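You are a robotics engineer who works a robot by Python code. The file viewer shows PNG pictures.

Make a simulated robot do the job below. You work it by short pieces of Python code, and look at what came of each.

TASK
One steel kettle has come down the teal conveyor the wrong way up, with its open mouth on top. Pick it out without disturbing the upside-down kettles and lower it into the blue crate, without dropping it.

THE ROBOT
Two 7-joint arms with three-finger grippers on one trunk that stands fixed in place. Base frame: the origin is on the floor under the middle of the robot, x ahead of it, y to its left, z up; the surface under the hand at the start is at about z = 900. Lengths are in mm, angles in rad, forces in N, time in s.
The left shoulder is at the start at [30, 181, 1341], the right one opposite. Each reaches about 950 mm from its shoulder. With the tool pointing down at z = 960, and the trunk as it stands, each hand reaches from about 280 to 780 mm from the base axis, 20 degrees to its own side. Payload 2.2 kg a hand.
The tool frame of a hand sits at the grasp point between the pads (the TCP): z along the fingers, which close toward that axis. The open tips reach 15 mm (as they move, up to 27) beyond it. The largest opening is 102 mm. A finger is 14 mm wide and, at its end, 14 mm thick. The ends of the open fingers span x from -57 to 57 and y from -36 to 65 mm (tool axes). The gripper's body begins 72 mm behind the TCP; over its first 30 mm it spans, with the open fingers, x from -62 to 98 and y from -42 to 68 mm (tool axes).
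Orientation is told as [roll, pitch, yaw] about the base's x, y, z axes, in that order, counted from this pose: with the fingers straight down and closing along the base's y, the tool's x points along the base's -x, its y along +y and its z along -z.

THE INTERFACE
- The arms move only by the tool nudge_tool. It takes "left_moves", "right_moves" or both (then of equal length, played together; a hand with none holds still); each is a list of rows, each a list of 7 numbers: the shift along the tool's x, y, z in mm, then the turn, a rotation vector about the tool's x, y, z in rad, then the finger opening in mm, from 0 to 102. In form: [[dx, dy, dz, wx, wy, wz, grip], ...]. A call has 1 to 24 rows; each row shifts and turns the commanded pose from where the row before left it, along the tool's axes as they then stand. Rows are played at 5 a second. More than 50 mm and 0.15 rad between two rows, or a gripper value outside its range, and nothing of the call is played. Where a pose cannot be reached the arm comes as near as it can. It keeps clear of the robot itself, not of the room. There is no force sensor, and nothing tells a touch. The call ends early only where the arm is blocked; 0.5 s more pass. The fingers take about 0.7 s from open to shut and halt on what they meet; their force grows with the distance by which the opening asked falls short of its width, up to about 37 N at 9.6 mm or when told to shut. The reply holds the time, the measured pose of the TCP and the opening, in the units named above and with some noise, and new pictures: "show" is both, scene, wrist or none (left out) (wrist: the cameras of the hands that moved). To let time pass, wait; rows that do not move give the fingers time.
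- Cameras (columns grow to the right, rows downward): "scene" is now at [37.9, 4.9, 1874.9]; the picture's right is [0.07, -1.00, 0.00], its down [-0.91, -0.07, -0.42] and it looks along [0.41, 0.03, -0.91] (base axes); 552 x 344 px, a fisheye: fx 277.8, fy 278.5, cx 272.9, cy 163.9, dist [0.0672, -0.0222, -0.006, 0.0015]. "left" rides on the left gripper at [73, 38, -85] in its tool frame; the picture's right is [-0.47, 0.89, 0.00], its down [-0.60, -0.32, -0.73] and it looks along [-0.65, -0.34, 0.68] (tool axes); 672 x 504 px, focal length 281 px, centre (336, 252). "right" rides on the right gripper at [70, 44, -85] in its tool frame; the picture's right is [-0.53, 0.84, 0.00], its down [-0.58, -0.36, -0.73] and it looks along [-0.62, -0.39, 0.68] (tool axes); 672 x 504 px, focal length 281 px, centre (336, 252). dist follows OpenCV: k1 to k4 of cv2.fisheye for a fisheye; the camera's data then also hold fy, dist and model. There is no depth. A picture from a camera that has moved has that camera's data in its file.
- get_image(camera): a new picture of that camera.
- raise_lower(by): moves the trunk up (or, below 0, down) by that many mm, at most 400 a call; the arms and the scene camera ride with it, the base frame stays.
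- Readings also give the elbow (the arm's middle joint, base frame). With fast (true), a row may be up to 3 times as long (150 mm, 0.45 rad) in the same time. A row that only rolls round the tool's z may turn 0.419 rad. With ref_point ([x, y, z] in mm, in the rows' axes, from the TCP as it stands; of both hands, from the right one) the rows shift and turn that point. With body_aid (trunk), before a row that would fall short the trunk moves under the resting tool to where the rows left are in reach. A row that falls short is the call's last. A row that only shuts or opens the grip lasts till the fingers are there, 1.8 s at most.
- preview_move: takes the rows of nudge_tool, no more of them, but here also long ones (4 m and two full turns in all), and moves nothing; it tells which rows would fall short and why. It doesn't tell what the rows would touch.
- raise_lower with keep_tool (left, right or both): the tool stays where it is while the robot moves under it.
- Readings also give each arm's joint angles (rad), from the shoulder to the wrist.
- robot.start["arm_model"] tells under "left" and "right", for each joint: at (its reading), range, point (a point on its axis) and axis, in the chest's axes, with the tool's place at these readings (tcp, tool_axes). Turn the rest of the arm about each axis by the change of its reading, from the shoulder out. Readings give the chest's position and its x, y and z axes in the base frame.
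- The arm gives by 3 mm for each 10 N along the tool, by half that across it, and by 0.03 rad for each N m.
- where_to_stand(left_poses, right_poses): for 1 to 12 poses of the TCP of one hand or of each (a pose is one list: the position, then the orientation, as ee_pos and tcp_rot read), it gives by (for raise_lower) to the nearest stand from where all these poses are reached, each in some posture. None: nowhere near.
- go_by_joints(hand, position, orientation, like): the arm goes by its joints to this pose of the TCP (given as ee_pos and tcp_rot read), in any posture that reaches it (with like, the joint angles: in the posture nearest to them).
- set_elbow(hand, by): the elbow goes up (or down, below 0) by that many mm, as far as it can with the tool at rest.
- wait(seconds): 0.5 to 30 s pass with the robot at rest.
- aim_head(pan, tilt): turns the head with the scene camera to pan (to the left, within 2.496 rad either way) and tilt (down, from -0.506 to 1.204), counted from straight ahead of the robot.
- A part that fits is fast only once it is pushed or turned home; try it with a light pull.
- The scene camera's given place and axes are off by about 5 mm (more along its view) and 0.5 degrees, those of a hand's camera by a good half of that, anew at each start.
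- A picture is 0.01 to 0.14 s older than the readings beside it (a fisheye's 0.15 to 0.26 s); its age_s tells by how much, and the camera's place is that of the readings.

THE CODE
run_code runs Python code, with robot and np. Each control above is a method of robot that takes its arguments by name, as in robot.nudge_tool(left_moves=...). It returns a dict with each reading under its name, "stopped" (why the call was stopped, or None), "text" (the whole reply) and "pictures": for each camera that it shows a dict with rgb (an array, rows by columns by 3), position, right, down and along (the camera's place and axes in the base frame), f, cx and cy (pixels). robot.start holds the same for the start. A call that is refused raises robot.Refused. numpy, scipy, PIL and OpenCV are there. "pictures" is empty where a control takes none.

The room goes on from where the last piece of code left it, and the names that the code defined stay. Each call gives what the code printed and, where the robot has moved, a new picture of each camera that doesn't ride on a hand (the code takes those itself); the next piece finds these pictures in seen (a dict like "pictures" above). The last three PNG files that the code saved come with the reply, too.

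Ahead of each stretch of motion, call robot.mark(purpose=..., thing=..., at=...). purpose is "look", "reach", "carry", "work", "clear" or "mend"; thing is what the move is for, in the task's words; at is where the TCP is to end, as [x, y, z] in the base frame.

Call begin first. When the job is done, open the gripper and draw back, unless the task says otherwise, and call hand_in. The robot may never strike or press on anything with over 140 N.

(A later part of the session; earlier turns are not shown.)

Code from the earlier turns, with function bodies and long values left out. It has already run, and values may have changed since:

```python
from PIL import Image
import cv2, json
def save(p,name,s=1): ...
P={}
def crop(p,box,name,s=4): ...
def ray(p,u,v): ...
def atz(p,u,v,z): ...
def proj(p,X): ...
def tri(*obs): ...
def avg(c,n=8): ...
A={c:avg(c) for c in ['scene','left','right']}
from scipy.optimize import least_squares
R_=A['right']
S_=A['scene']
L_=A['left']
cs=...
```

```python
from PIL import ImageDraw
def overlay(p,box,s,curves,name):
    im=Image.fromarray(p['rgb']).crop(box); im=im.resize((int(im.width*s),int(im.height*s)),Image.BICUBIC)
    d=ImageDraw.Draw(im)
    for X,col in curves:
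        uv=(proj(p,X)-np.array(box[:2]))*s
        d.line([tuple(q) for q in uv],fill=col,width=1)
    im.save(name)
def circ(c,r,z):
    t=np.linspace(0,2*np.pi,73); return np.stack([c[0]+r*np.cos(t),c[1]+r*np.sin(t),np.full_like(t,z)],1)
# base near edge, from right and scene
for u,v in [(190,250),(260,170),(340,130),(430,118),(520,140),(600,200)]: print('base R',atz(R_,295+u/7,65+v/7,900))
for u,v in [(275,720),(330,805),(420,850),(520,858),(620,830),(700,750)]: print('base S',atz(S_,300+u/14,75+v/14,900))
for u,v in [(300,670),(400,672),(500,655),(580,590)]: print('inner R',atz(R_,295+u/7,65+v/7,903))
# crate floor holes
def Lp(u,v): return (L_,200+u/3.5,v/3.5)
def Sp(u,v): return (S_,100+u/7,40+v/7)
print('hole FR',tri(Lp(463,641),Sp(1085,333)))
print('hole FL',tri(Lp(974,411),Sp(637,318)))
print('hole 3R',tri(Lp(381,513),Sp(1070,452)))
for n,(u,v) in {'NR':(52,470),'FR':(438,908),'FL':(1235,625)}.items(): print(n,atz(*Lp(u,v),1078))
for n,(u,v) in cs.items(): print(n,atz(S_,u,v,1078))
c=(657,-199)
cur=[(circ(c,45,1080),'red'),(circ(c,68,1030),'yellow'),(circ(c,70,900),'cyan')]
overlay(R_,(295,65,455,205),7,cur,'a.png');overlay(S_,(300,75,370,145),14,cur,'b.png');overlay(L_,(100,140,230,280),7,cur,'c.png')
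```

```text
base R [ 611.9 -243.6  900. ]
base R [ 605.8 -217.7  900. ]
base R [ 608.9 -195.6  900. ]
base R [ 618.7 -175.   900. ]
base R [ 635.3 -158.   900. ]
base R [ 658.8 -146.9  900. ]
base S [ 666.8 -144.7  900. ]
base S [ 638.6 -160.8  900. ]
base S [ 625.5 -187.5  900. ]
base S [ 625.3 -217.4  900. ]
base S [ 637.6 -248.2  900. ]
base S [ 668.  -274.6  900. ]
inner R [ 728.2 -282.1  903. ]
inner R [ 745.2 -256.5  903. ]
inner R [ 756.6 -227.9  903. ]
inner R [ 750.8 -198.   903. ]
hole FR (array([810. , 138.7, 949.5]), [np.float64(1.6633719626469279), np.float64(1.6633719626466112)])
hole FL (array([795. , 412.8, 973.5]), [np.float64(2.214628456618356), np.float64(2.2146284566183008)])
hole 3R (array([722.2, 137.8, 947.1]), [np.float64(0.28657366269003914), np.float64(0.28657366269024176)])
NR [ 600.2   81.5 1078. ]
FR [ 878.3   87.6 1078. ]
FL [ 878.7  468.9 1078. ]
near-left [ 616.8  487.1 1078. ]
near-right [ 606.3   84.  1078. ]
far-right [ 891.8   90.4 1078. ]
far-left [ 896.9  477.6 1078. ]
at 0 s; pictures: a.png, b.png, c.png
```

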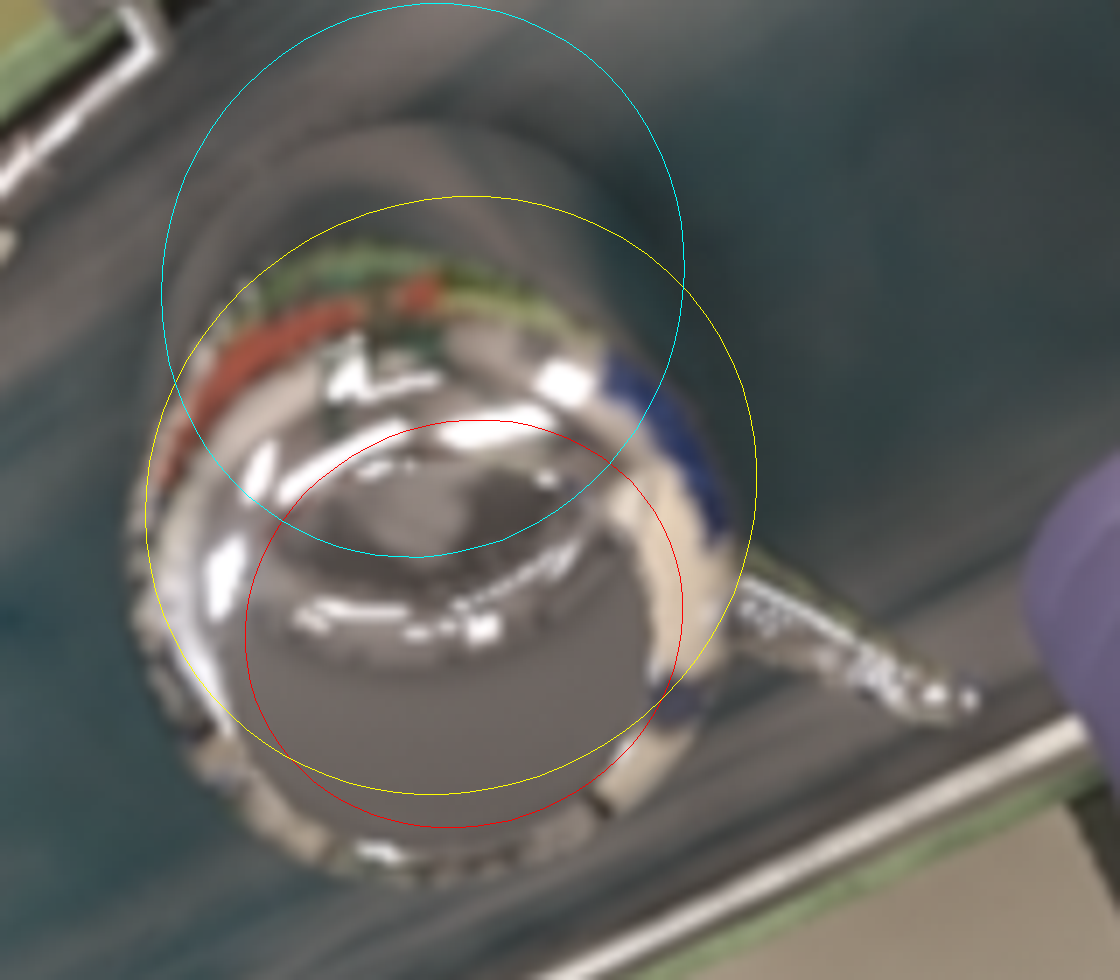

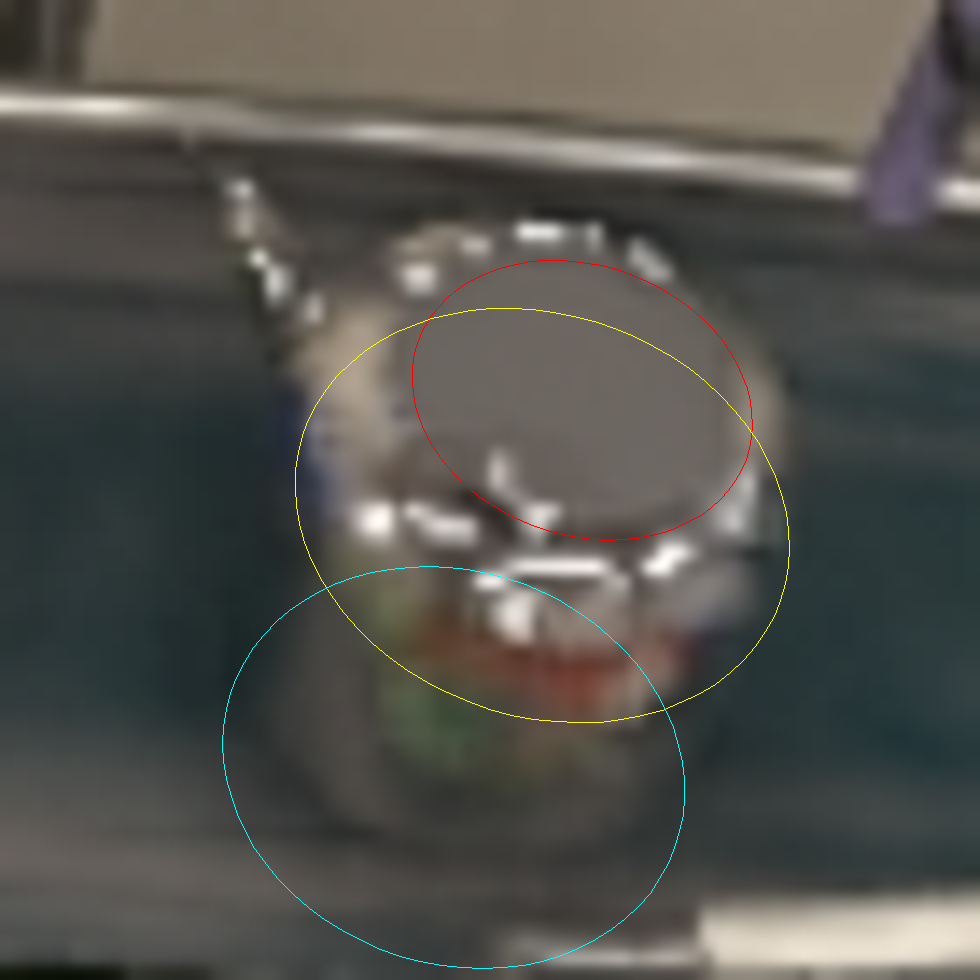

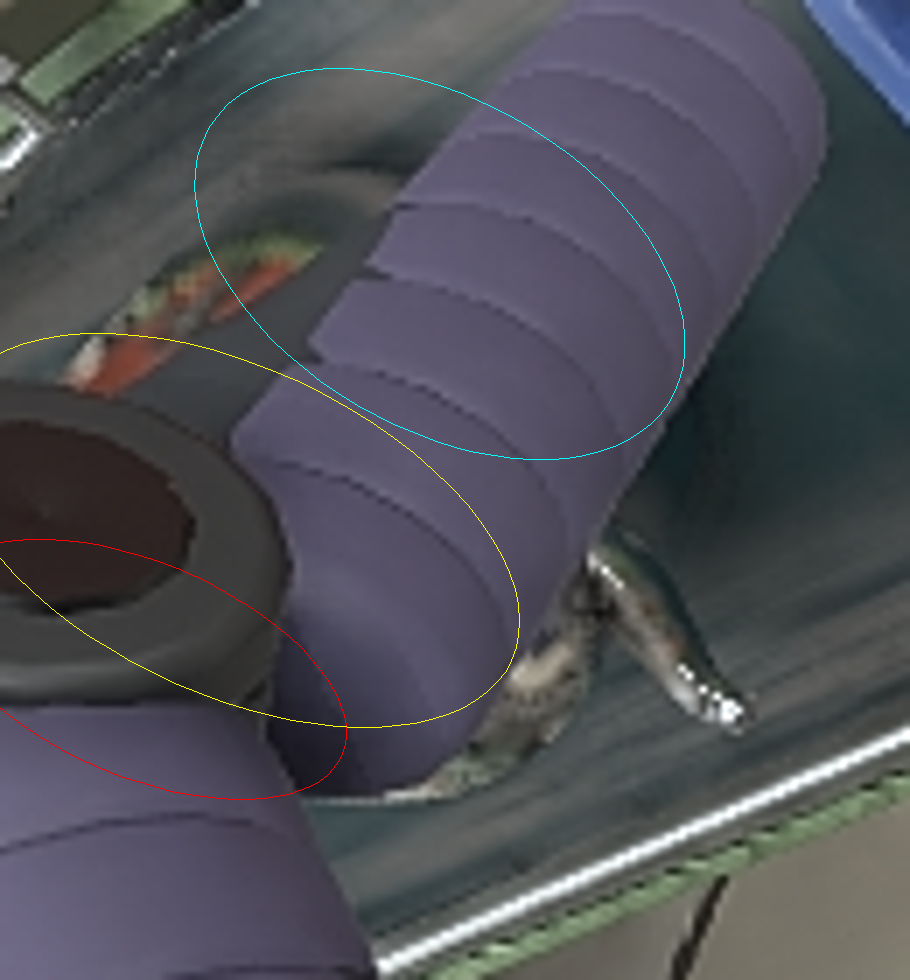

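```python
from scipy.interpolate import PchipInterpolator
from scipy.spatial.transform import Rotation as Rot
print('bar end',tri((S_,280+350/5,50+462/5),(R_,582/2,194/2),(L_,180/2,348/2)))
print('bar end2',tri((S_,280+866/5,50+435/5),(L_,25/2,537/2)))
print('button',tri((S_,280+558/5,50+638/5),(R_,367/2,180/2),(L_,27/2,302/2)))
print('spout',tri((R_,295+975/7,65+705/7),(L_,100+742/7,140+722/7)))
silR=[(190,250),(260,170),(340,130),(430,118),(520,140),(600,200),(680,385),(728,490),(733,620),(700,735),(620,815),(530,868),(420,885),(310,862),(210,790),(150,690),(128,570),(138,440),(160,330)]
silS=[(275,720),(330,805),(420,850),(520,858),(620,830),(700,750),(765,600),(790,440),(755,335),(680,255),(560,215),(440,225),(275,430)]
silL=[(65,385),(130,300),(230,195),(320,168),(390,178),(595,650),(565,735),(500,778),(420,798),(330,800)]
rays=[ray(R_,295+u/7,65+v/7) for u,v in silR]+[ray(S_,300+u/14,75+v/14) for u,v in silS]+[ray(L_,100+u/7,140+v/7) for u,v in silL]
w=np.array([1]*len(silR)+[.4]*len(silS)+[1]*len(silL))
mouthR=[(215,660),(240,765),(320,830),(430,850),(540,828),(620,760),(655,650),(620,530),(520,465),(420,452),(300,495),(235,570)]
mouthS=[(395,370),(430,280),(550,240),(660,285),(735,400),(700,505),(600,535),(470,500)]
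mr=[ray(R_,295+u/7,65+v/7) for u,v in mouthR]+[ray(S_,300+u/14,75+v/14) for u,v in mouthS]
def prof(x):
    cx,cy,z0,zt,rm,r0,r1,r2,r3,r4=x[:10]
    h=zt-z0
    f=PchipInterpolator(z0+h*np.array([0,.3,.6,.8,.92,1]),[r0,r1,r2,r3,r4,rm+2]); z=np.linspace(z0,zt,80); return z,f(z)
def res(x):
    z,r=prof(x); out=[]
    sh=np.array([x[10],x[11],0])
    for i,((o,d),ww) in enumerate(zip(rays,w)):
        if ww<1:o=o+sh
        X=o+np.outer((z-o[2])/d[2],d)
        out.append(ww*np.min(np.hypot(X[:,0]-x[0],X[:,1]-x[1])-r))
    for i,(o,d) in enumerate(mr):
        ww=1 if i<len(mouthR) else .4
        if ww<1:o=o+sh
        X=o+d*(x[3]-o[2])/d[2]; out.append(ww*(np.hypot(X[0]-x[0],X[1]-x[1])-x[4]))
    out+= [(x[2]-900)/5,x[10]/10,x[11]/10]+list(0.05*np.diff(x[5:9],2))
    return np.array(out)
x0=[685,-212,900,1040,48,70,72,70,65,58,0,0]
s=least_squares(res,x0); print(s.x,np.abs(s.fun).max(),np.std(s.fun))
z,r=prof(s.x); c=s.x[:2]
cur=[(circ(c,r[i],z[i]),'yellow') for i in (0,24,48,63,73)]+[(circ(c,s.x[4],s.x[3]),'red')]
overlay(R_,(295,65,455,205),7,cur,'a.png');overlay(S_,(300,75,370,145),14,cur,'b.png');overlay(L_,(100,140,230,280),7,cur,'c.png')
```

```text
bar end (array([ 567. , -262.3,  957.4]), [np.float64(7.79354627271074), np.float64(8.821961850179983), np.float64(1.3677032126566904)])
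bar end2 (array([ 638.1, -735. ,  959.2]), [np.float64(0.9896617078601518), np.float64(0.989661707860024)])
button (array([ 466.1, -453.3,  871.7]), [np.float64(4.346316872278532), np.float64(6.880632290157799), np.float64(3.727843096842461)])
spout (array([ 755.3, -113.7, 1045.2]), [np.float64(2.566706633159148), np.float64(2.566706633158921)])
[ 677.9 -214.6  917.2 1045.    50.1   74.4   71.6   72.    72.3   67.1
  -10.3  -11.4] 4.498922645955858 1.3749073805304897
at 0 s; pictures: a.png, b.png, c.png
```

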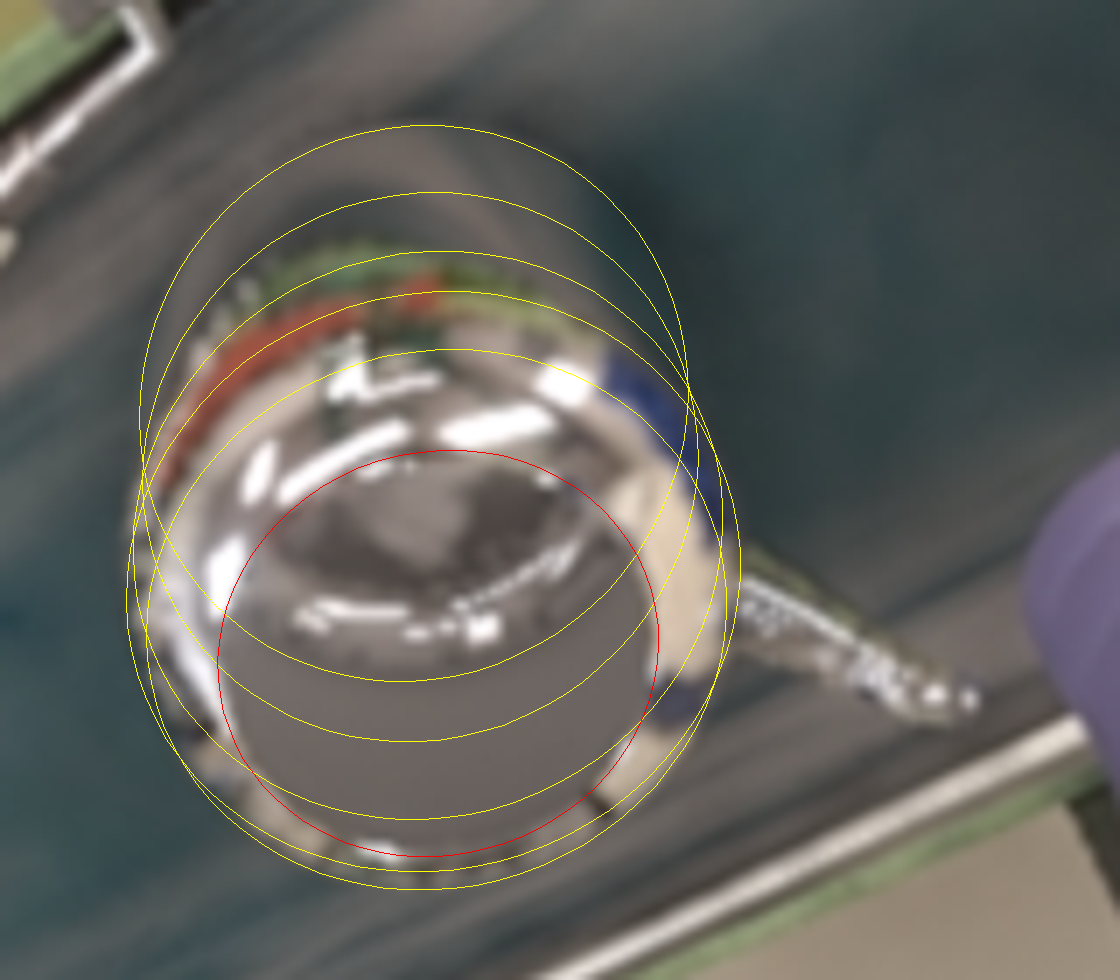

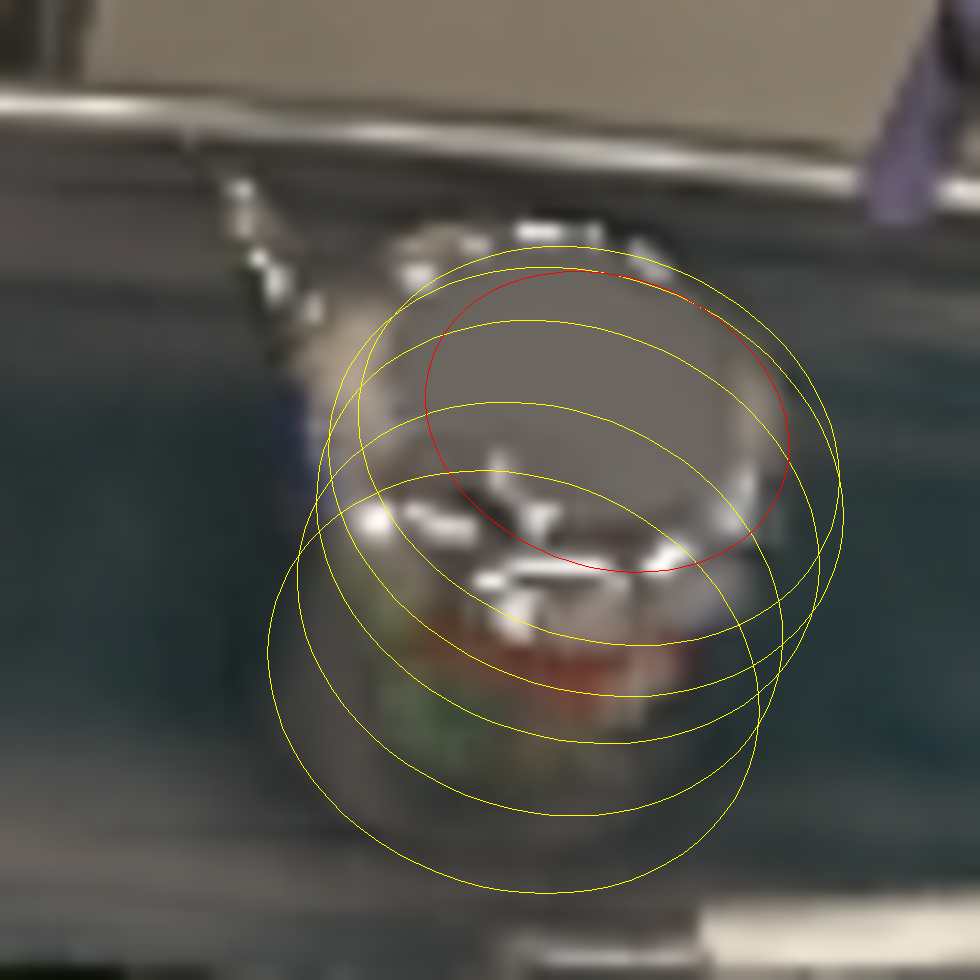

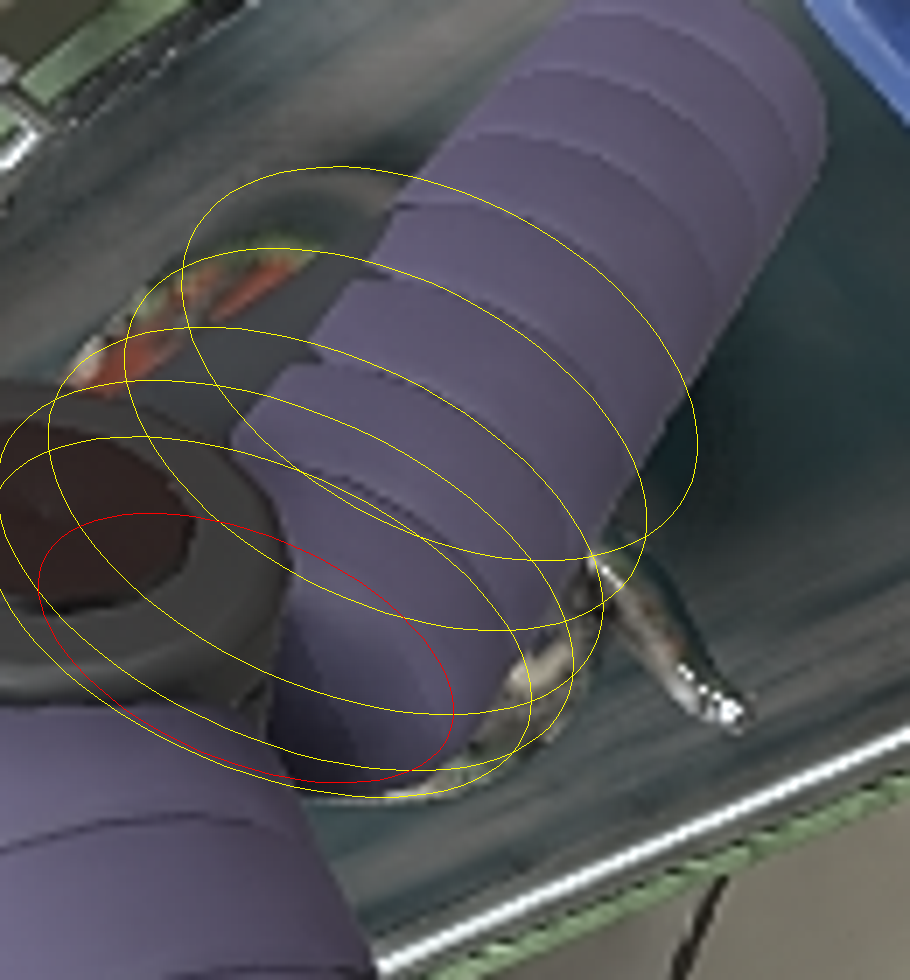

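```python
st=robot.start
R0=np.diag([-1.,1,-1])
def Rof(rpy): return Rot.from_euler('xyz',rpy).as_matrix()@R0
def rpyof(R): return Rot.from_matrix(R@R0.T).as_euler('xyz')
def rectify(p,tcp,Rt,xoff,name):
    s=8; ys=np.arange(20,110,1/s); zs=np.arange(-90,35,1/s)
    Y,Z=np.meshgrid(ys,zs); Xt=np.stack([np.full(Y.size,xoff),Y.ravel(),Z.ravel()],1)
    uv=proj(p,Xt@Rt.T+tcp).astype(np.float32)-0.5
    im=Image.fromarray(cv2.remap(p['rgb'],uv[:,0].reshape(Y.shape),uv[:,1].reshape(Y.shape),cv2.INTER_CUBIC))
    d=ImageDraw.Draw(im)
    for y in range(20,110,10): d.line([((y-20)*s,0),((y-20)*s,im.height)],fill='yellow'); d.text(((y-20)*s+2,2),str(y),fill='red')
    for z in range(-90,35,10): d.line([(0,(z+90)*s),(im.width,(z+90)*s)],fill='yellow'); d.text((2,(z+90)*s+2),str(z),fill='red')
    im.save(name)
rectify(L_,np.array(st['left_ee_pos']),Rof(st['left_tcp_rot']),0,'a.png')
rectify(L_,np.array(st['left_ee_pos']),Rof(st['left_tcp_rot']),7,'b.png')
crop(S_,(310,0,400,100),'c.png',10)
def tool(az,tilt,roll=0):
    # tool z leans by tilt toward azimuth az
    return Rot.from_euler('z',az,degrees=True).as_matrix()@Rot.from_euler('y',-tilt,degrees=True).as_matrix()@Rot.from_euler('z',roll,degrees=True).as_matrix()@R0
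def pose(p,R): return [float(v) for v in p]+[float(v) for v in rpyof(R)]
for t in (0,10,15,20,30):
    print(t,'R',robot.where_to_stand(right_poses=[pose([678,-214,1045],tool(0,t)),pose([715,205,1260],tool(30,t)),pose([715,205,1090],tool(30,t))])['text'])
    print(t,'L',robot.where_to_stand(left_poses=[pose([678,-214,1045],tool(-31,t)),pose([678,-214,1200],tool(-31,t)),pose([735,250,1090],tool(5,t))])['text'])
```

```text
0 R by: None
0 L by: None
10 R by: None
10 L by: None
15 R by: None
15 L by: None
20 R by: None
20 L by: None
30 R by: 0.0
30 L by: None
at 0 s; pictures: scene, a.png, b.png, c.png
```

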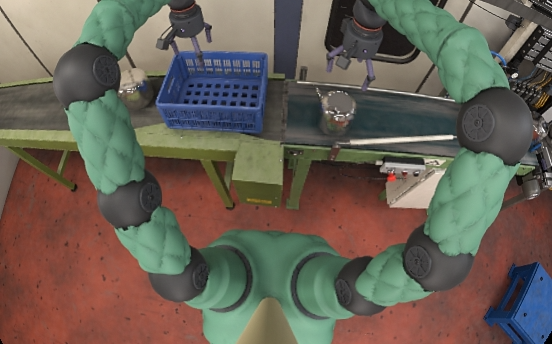

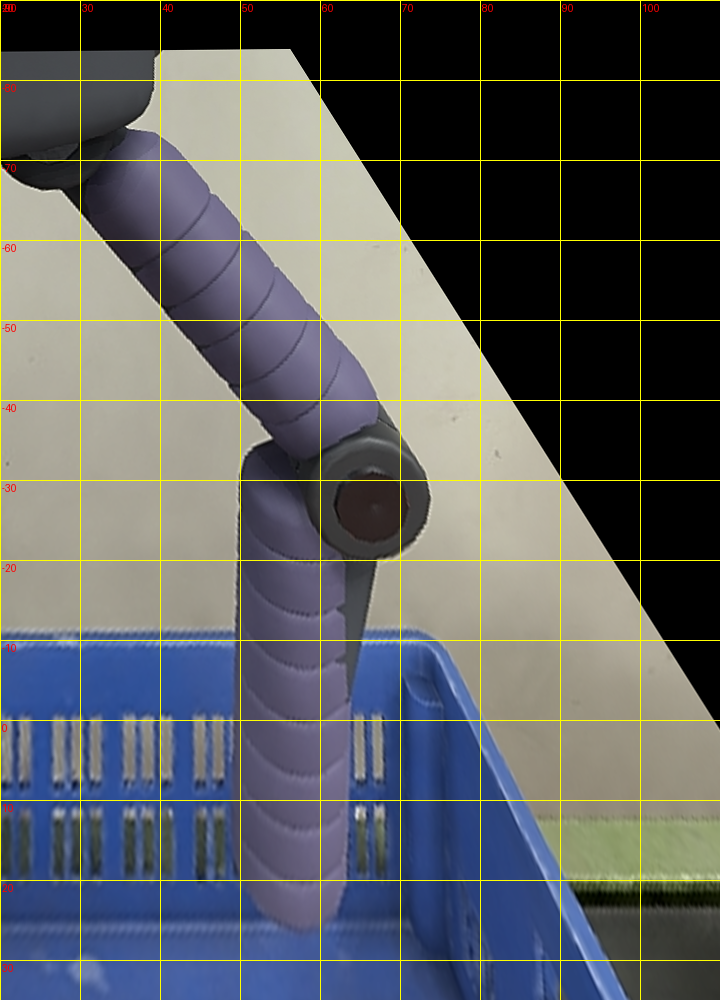

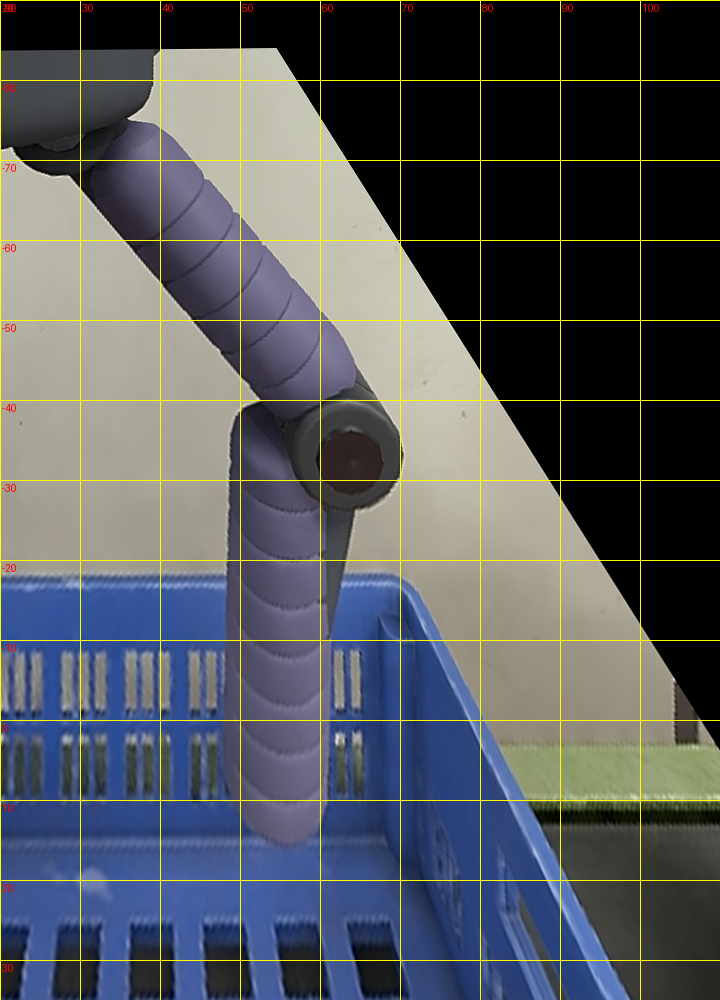

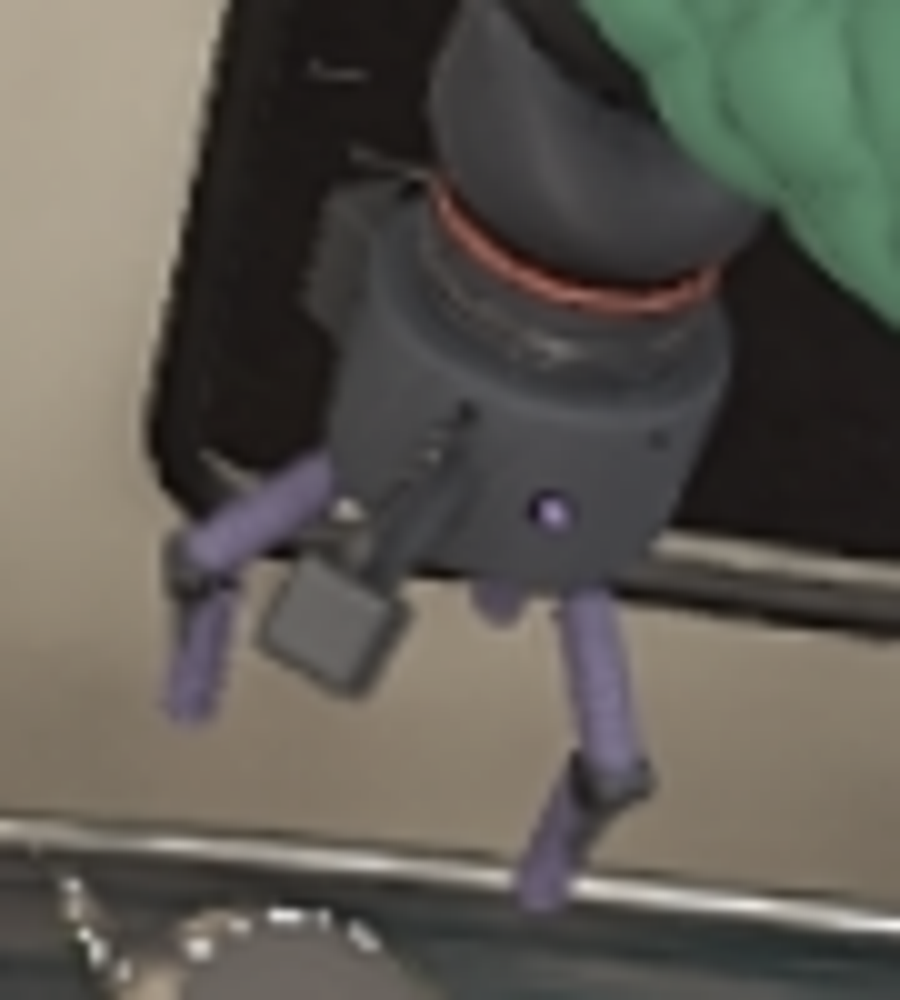

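```python
def top(p,z,xr=(540,920),yr=(-60,520),s=1.5):
    xs=np.arange(xr[1],xr[0],-1/s); ys=np.arange(yr[1],yr[0],-1/s)
    Y,X=np.meshgrid(ys,xs); uv=proj(p,np.stack([X.ravel(),Y.ravel(),np.full(X.size,z)],1)).astype(np.float32)
    if p.get('model')!='fisheye': uv-=0.5
    im=Image.fromarray(cv2.remap(p['rgb'],uv[:,0].reshape(X.shape),uv[:,1].reshape(X.shape),cv2.INTER_CUBIC))
    d=ImageDraw.Draw(im)
    for y in range(int(np.ceil(yr[0]/50)*50),yr[1],50): u=(yr[1]-y)*s; d.line([(u,0),(u,im.height)],fill='yellow'); d.text((u+2,2),str(y),fill='red')
    for x in range(int(np.ceil(xr[0]/50)*50),xr[1],50): v=(xr[1]-x)*s; d.line([(0,v),(im.width,v)],fill='yellow'); d.text((2,v+2),str(x),fill='red')
    return im
def stack(ims,name):
    o=Image.new('RGB',(ims[0].width,sum(i.height for i in ims)));y=0
    for i in ims:o.paste(i,(0,y));y+=i.height
    o.save(name)
stack([top(p,930) for p in (L_,R_,S_)],'a.png')
stack([top(p,1078) for p in (L_,R_,S_)],'b.png')
```

```text
at 0 s; pictures: a.png, b.png
```

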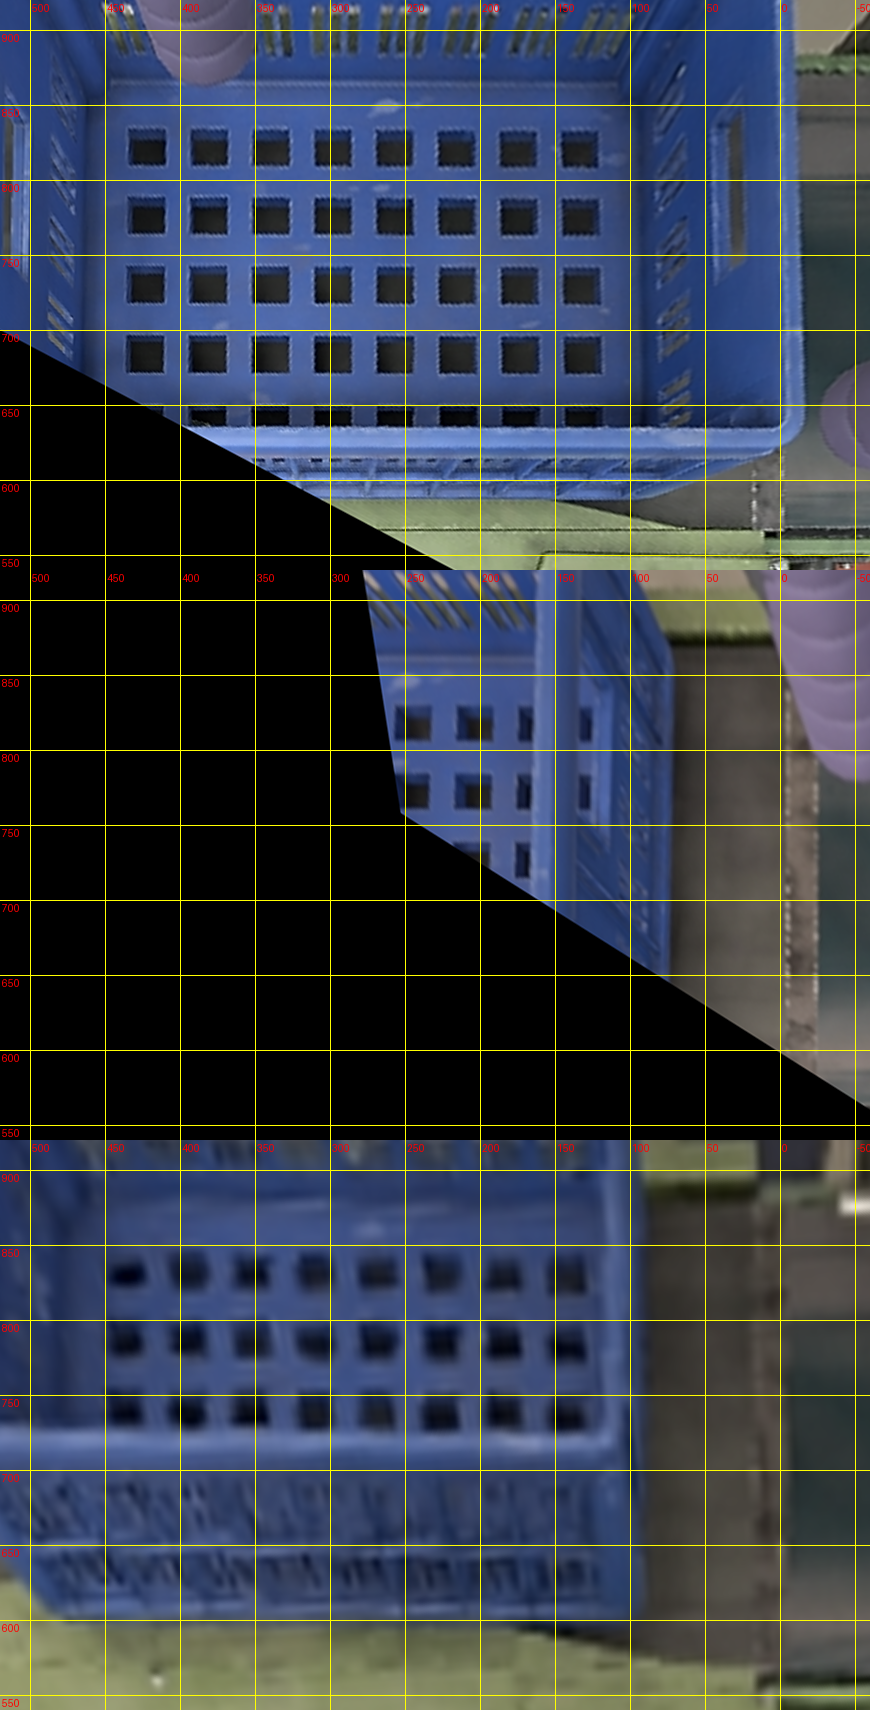

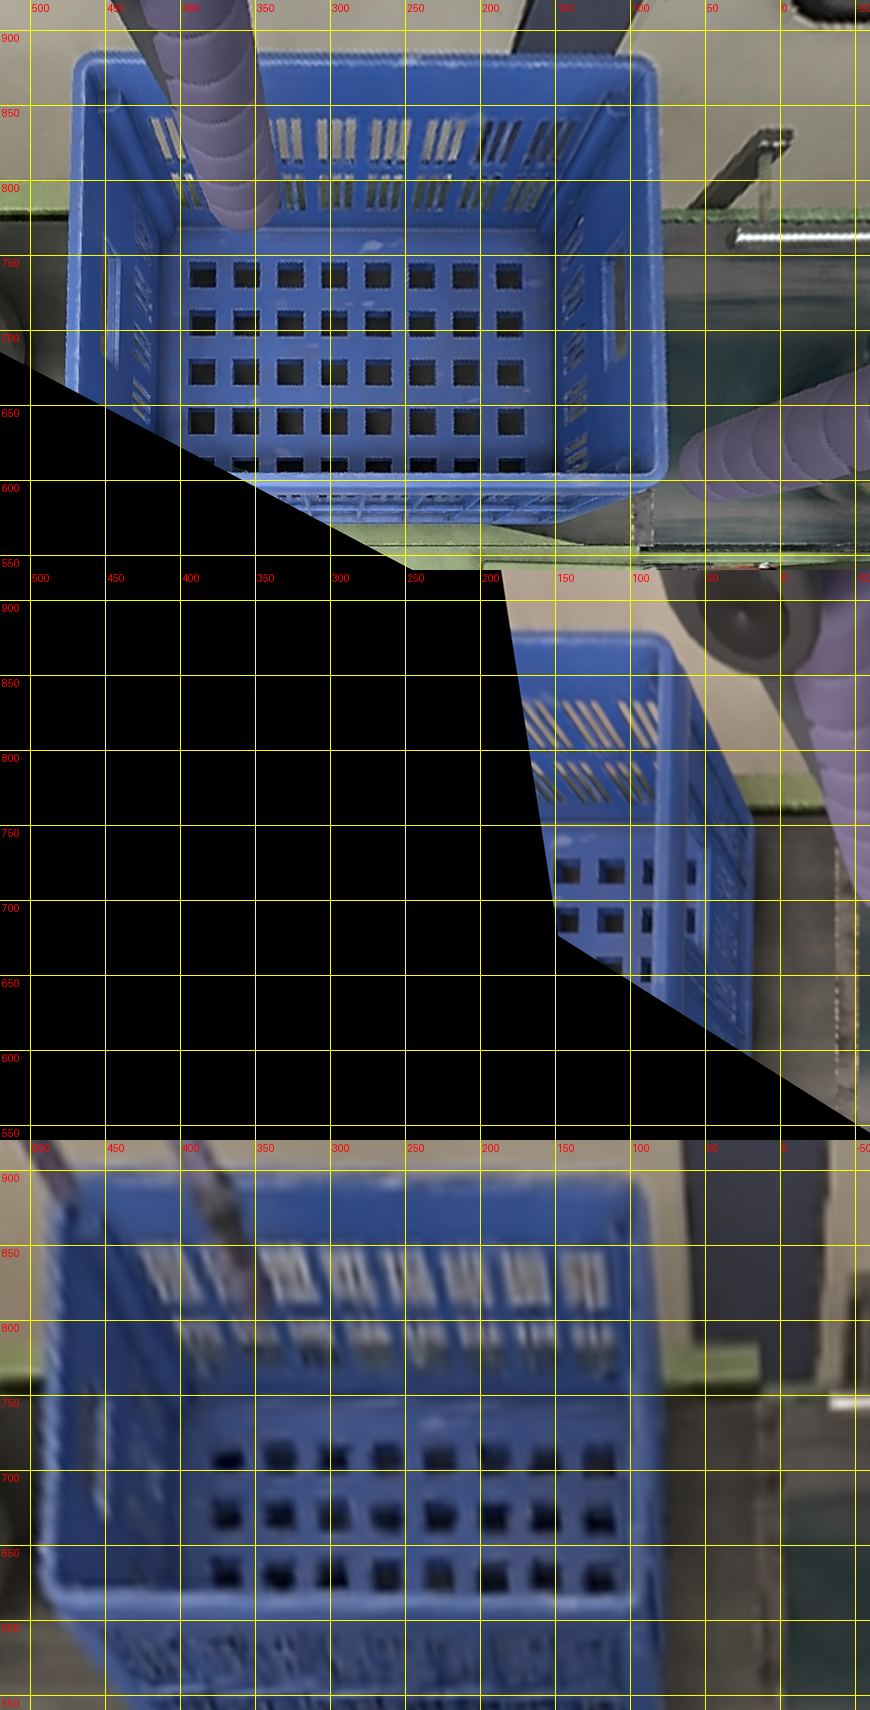

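```python
from scipy.spatial.transform import Slerp
cmd={'left':(np.array([604.4,256.9,1351.4]),Rof([0,0.001,0])),'right':(np.array([536.8,-168.0,1374.1]),Rof([0,0,0]))}
def rows_from(start,poses):
    p,R=start; out=[]
    for q,Q,g in poses:
        out.append([float(v) for v in R.T@(q-p)]+[float(v) for v in Rot.from_matrix(R.T@Q).as_rotvec()]+[float(g)]); p,R=q,Q
    return out
def uv(az): return np.array([np.cos(np.radians(az)),np.sin(np.radians(az)),0])
K=np.array([678,-214,0.]); LEAN=38; AZ=-31
Rg=tool(AZ,LEAN,-90); print(Rg.round(2))
lip=K+50*uv(AZ)+[0,0,1045]
G=lip+10*Rg[:,2]; PRE=G-100*Rg[:,2]
Rp=tool(5,LEAN,-90); C=np.array([742,265,0.])
Gp=C+50*uv(5)+[0,0,1045+14]+10*Rp[:,2]
print(G,PRE,Gp)
path=[(PRE,Rg,50),(G,Rg,50),(G+[0,0,60],Rg,0),(G+[-10,40,200],tool(AZ+3,LEAN,-90),0),(Gp+[0,0,190],Rp,0),(Gp,Rp,0),(Gp-100*Rp[:,2],Rp,50)]
RP=(np.array([490,-450,1374.]),tool(45,0))
r=robot.preview_move(left_moves=rows_from(cmd['left'],[(*cmd['left'],100)]+path),right_moves=rows_from(cmd['right'],[(*RP,100)]*(len(path)+1)))
print(r['text'])
```

```text
[[ 0.5  0.7  0.5]
 [ 0.9 -0.4 -0.3]
 [-0.   0.6 -0.8]]
[ 726.1 -242.9 1037.1] [ 673.4 -211.2 1115.9] [ 797.9  269.9 1051.1]
every row is in reach
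at 0 s; pictures: scene
```

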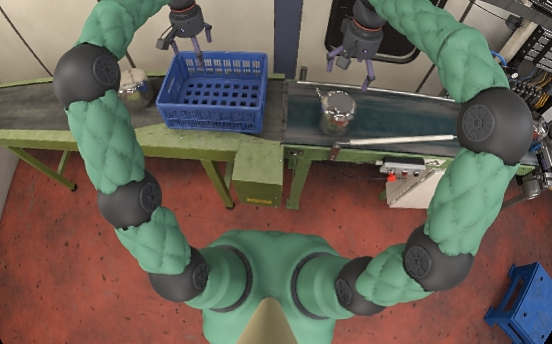

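```python
def ease(n,a=0.25):
    t=(np.arange(n)+.5)/n; v=np.minimum(1,np.minimum(t,1-t)/a); s=np.cumsum(v); return s/s[-1]
def bez(Pts,s):
    t=np.linspace(0,1,400)[:,None]; Q=[np.array(p,float) for p in Pts]
    while len(Q)>1: Q=[(1-t)*a+t*b for a,b in zip(Q[:-1],Q[1:])]
    Q=Q[0]; L=np.r_[0,np.cumsum(np.linalg.norm(np.diff(Q,axis=0),axis=1))]; L/=L[-1]
    return np.stack([np.interp(s,L,Q[:,i]) for i in range(3)],1)
def sl(Ra,Rb,s): return Slerp([0,1],Rot.from_matrix([Ra,Rb]))(np.clip(s,0,1)).as_matrix()
def go(show='none',**paths):
    kw={h+'_moves':rows_from(cmd[h],p) for h,p in paths.items()}
    pv=robot.preview_move(**kw)['text']
    if 'every row is in reach' not in pv: print('PREVIEW',pv); return None
    r=robot.nudge_tool(show=show,**kw)
    for h,p in paths.items(): cmd[h]=(p[-1][0],p[-1][1])
    print(r['text'])
    for h in paths: print(h,'err',np.array(r[h+'_ee_pos'])-cmd[h][0],np.degrees(Rot.from_matrix(Rof(r[h+'_tcp_rot'])@cmd[h][1].T).as_rotvec()))
    return r
n=21; s=ease(n)
pl=bez([cmd['left'][0],[604,90,1335],PRE-120*Rg[:,2],PRE],s); Rl=sl(cmd['left'][1],Rg,s)
Lp_=[(pl[i],Rl[i],100+(50-100)*min(1,(i+1)/8)) for i in range(n)]
sr=np.r_[ease(11),np.ones(n-11)]
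pr=bez([cmd['right'][0],RP[0]],sr); Rr=sl(cmd['right'][1],RP[1],sr)
Rp_=[(pr[i],Rr[i],100) for i in range(n)]
for a in (rows_from(cmd['left'],Lp_),rows_from(cmd['right'],Rp_)):
    a=np.array(a); print(np.linalg.norm(a[:,:3],axis=1).max(),np.linalg.norm(a[:,3:6],axis=1).max())
robot.mark(purpose='reach',thing='steel kettle with its open mouth on top',at=[float(v) for v in PRE])
r=go(left=Lp_,right=Rp_)
if r:
    B={c:avg(c,5) for c in ['scene','left','right']}
    save(B['left'],'a.png',2); save(B['right'],'b.png',2)
```

```text
34.72443830356693 0.1378829498856193
34.55414825946345 0.09493823953155985
clock: 5.4
left_ee_pos: [672.0, -212.8, 1115.7]
left_tcp_rot: [0.663, -0.002, -2.106]
left_width: 48.4
left_joint angles: [-0.504, 1.07, 0.204, 1.234, -1.105, 0.264, -0.674]
left_elbow: [342.1, 57.4, 1502.0]
right_ee_pos: [486.8, -450.4, 1376.3]
right_tcp_rot: [0.001, 0.002, 0.781]
right_width: 99.6
right_joint angles: [0.335, 0.143, 0.236, 1.307, -0.34, 1.346, -1.059]
right_elbow: [153.1, -339.8, 1648.4]
left joints allow a turn about the tool's z of: [2.269, -4.363]
right joints allow a turn about the tool's z of: [4.014, -1.92]
trunk travel left (down, up): [-425.0, 115.0]
chest position: [3.2, -2.2, 1339.3]
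chest axes: [[1.0, 0.0, -0.0031], [0.0, 1.0, 0.0019], [0.0031, -0.0019, 1.0]]
head pan, tilt: [0.073, 1.14]
left err [-1.4 -1.6 -0.2] [-0.1  0.1  0.3]
right err [-3.2 -0.4  2.3] [-0.   0.1 -0.3]
at 5 s; pictures: scene, a.png, b.png
```

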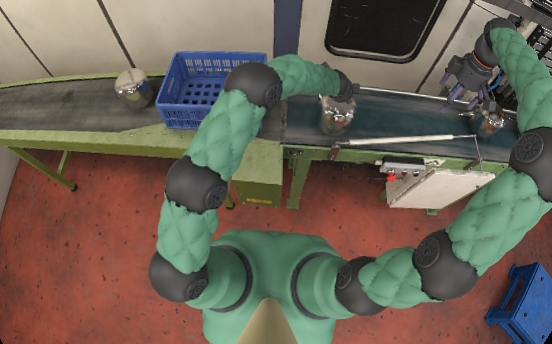

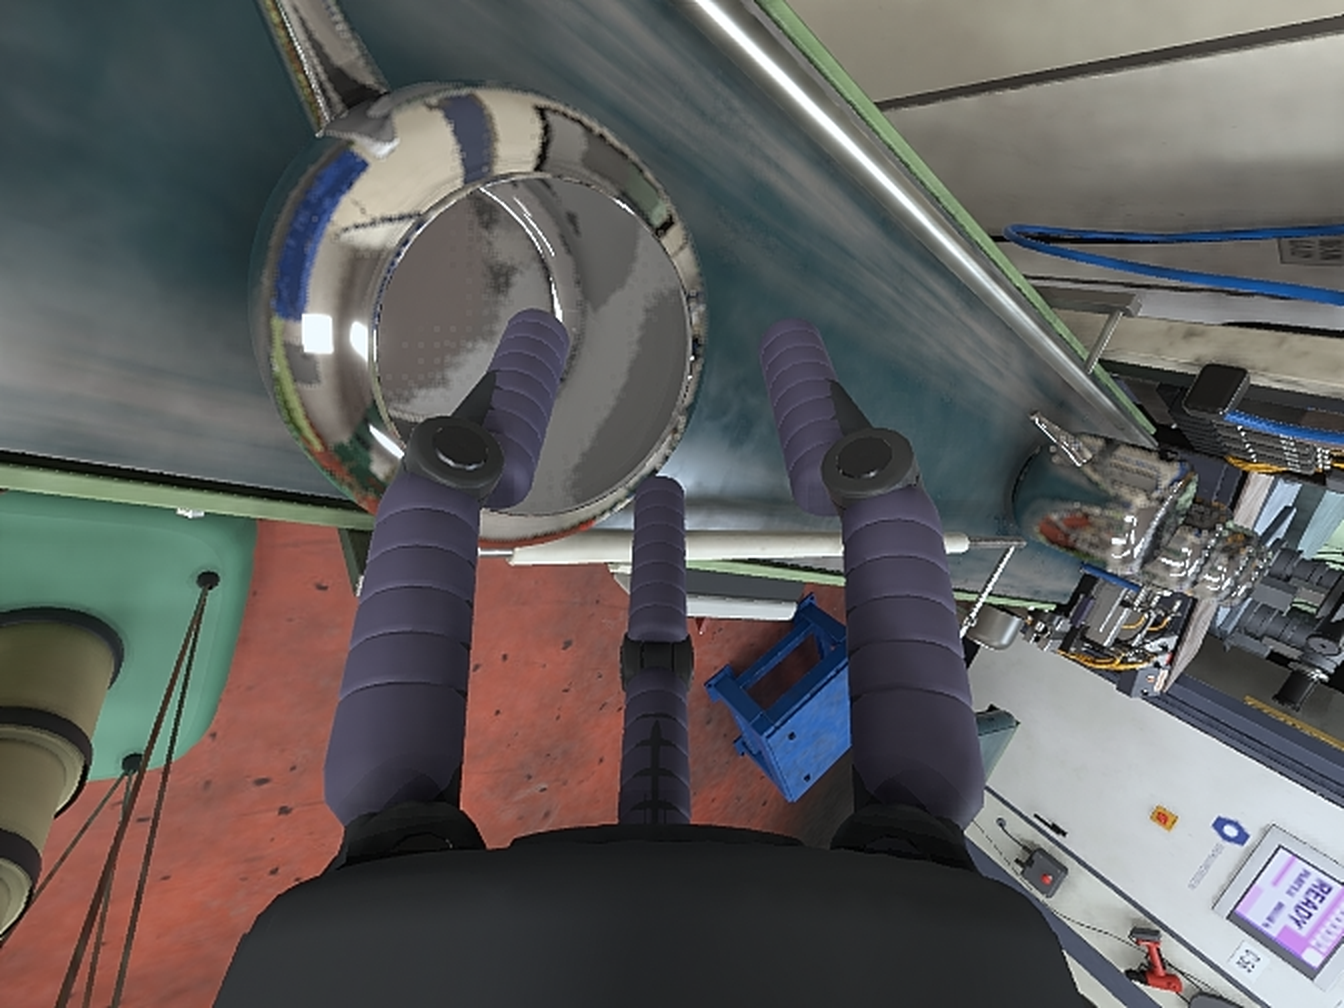

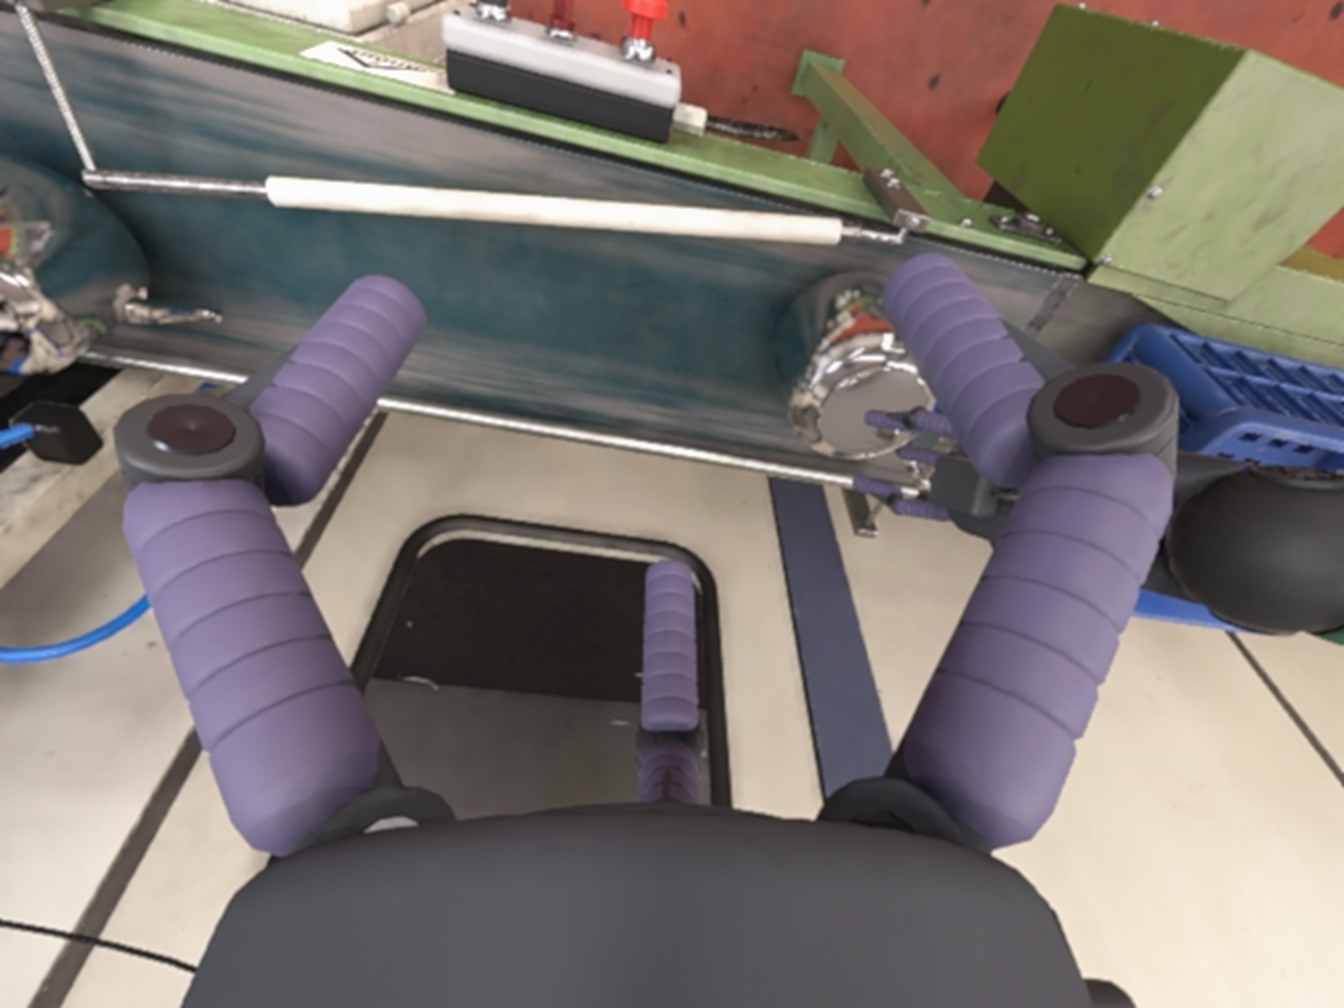

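```python
z,r_=prof(s_fit.x) if 's_fit' in globals() else prof([677.9,-214.6,917.2,1045,50.1,74.4,71.6,72,72.3,67.1])
cur=[(circ((678,-214.5),50,1045),'red')]
overlay(B['left'],(110,25,370,285),4,cur,'a.png')
overlay(B['right'],(375,120,495,260),8,cur,'b.png')
print(B['left']['position'],B['right']['position'])
```

```text
[ 689.3 -138.7 1207.3] [ 405.5 -467.  1460.7]
at 5 s; pictures: a.png, b.png
```

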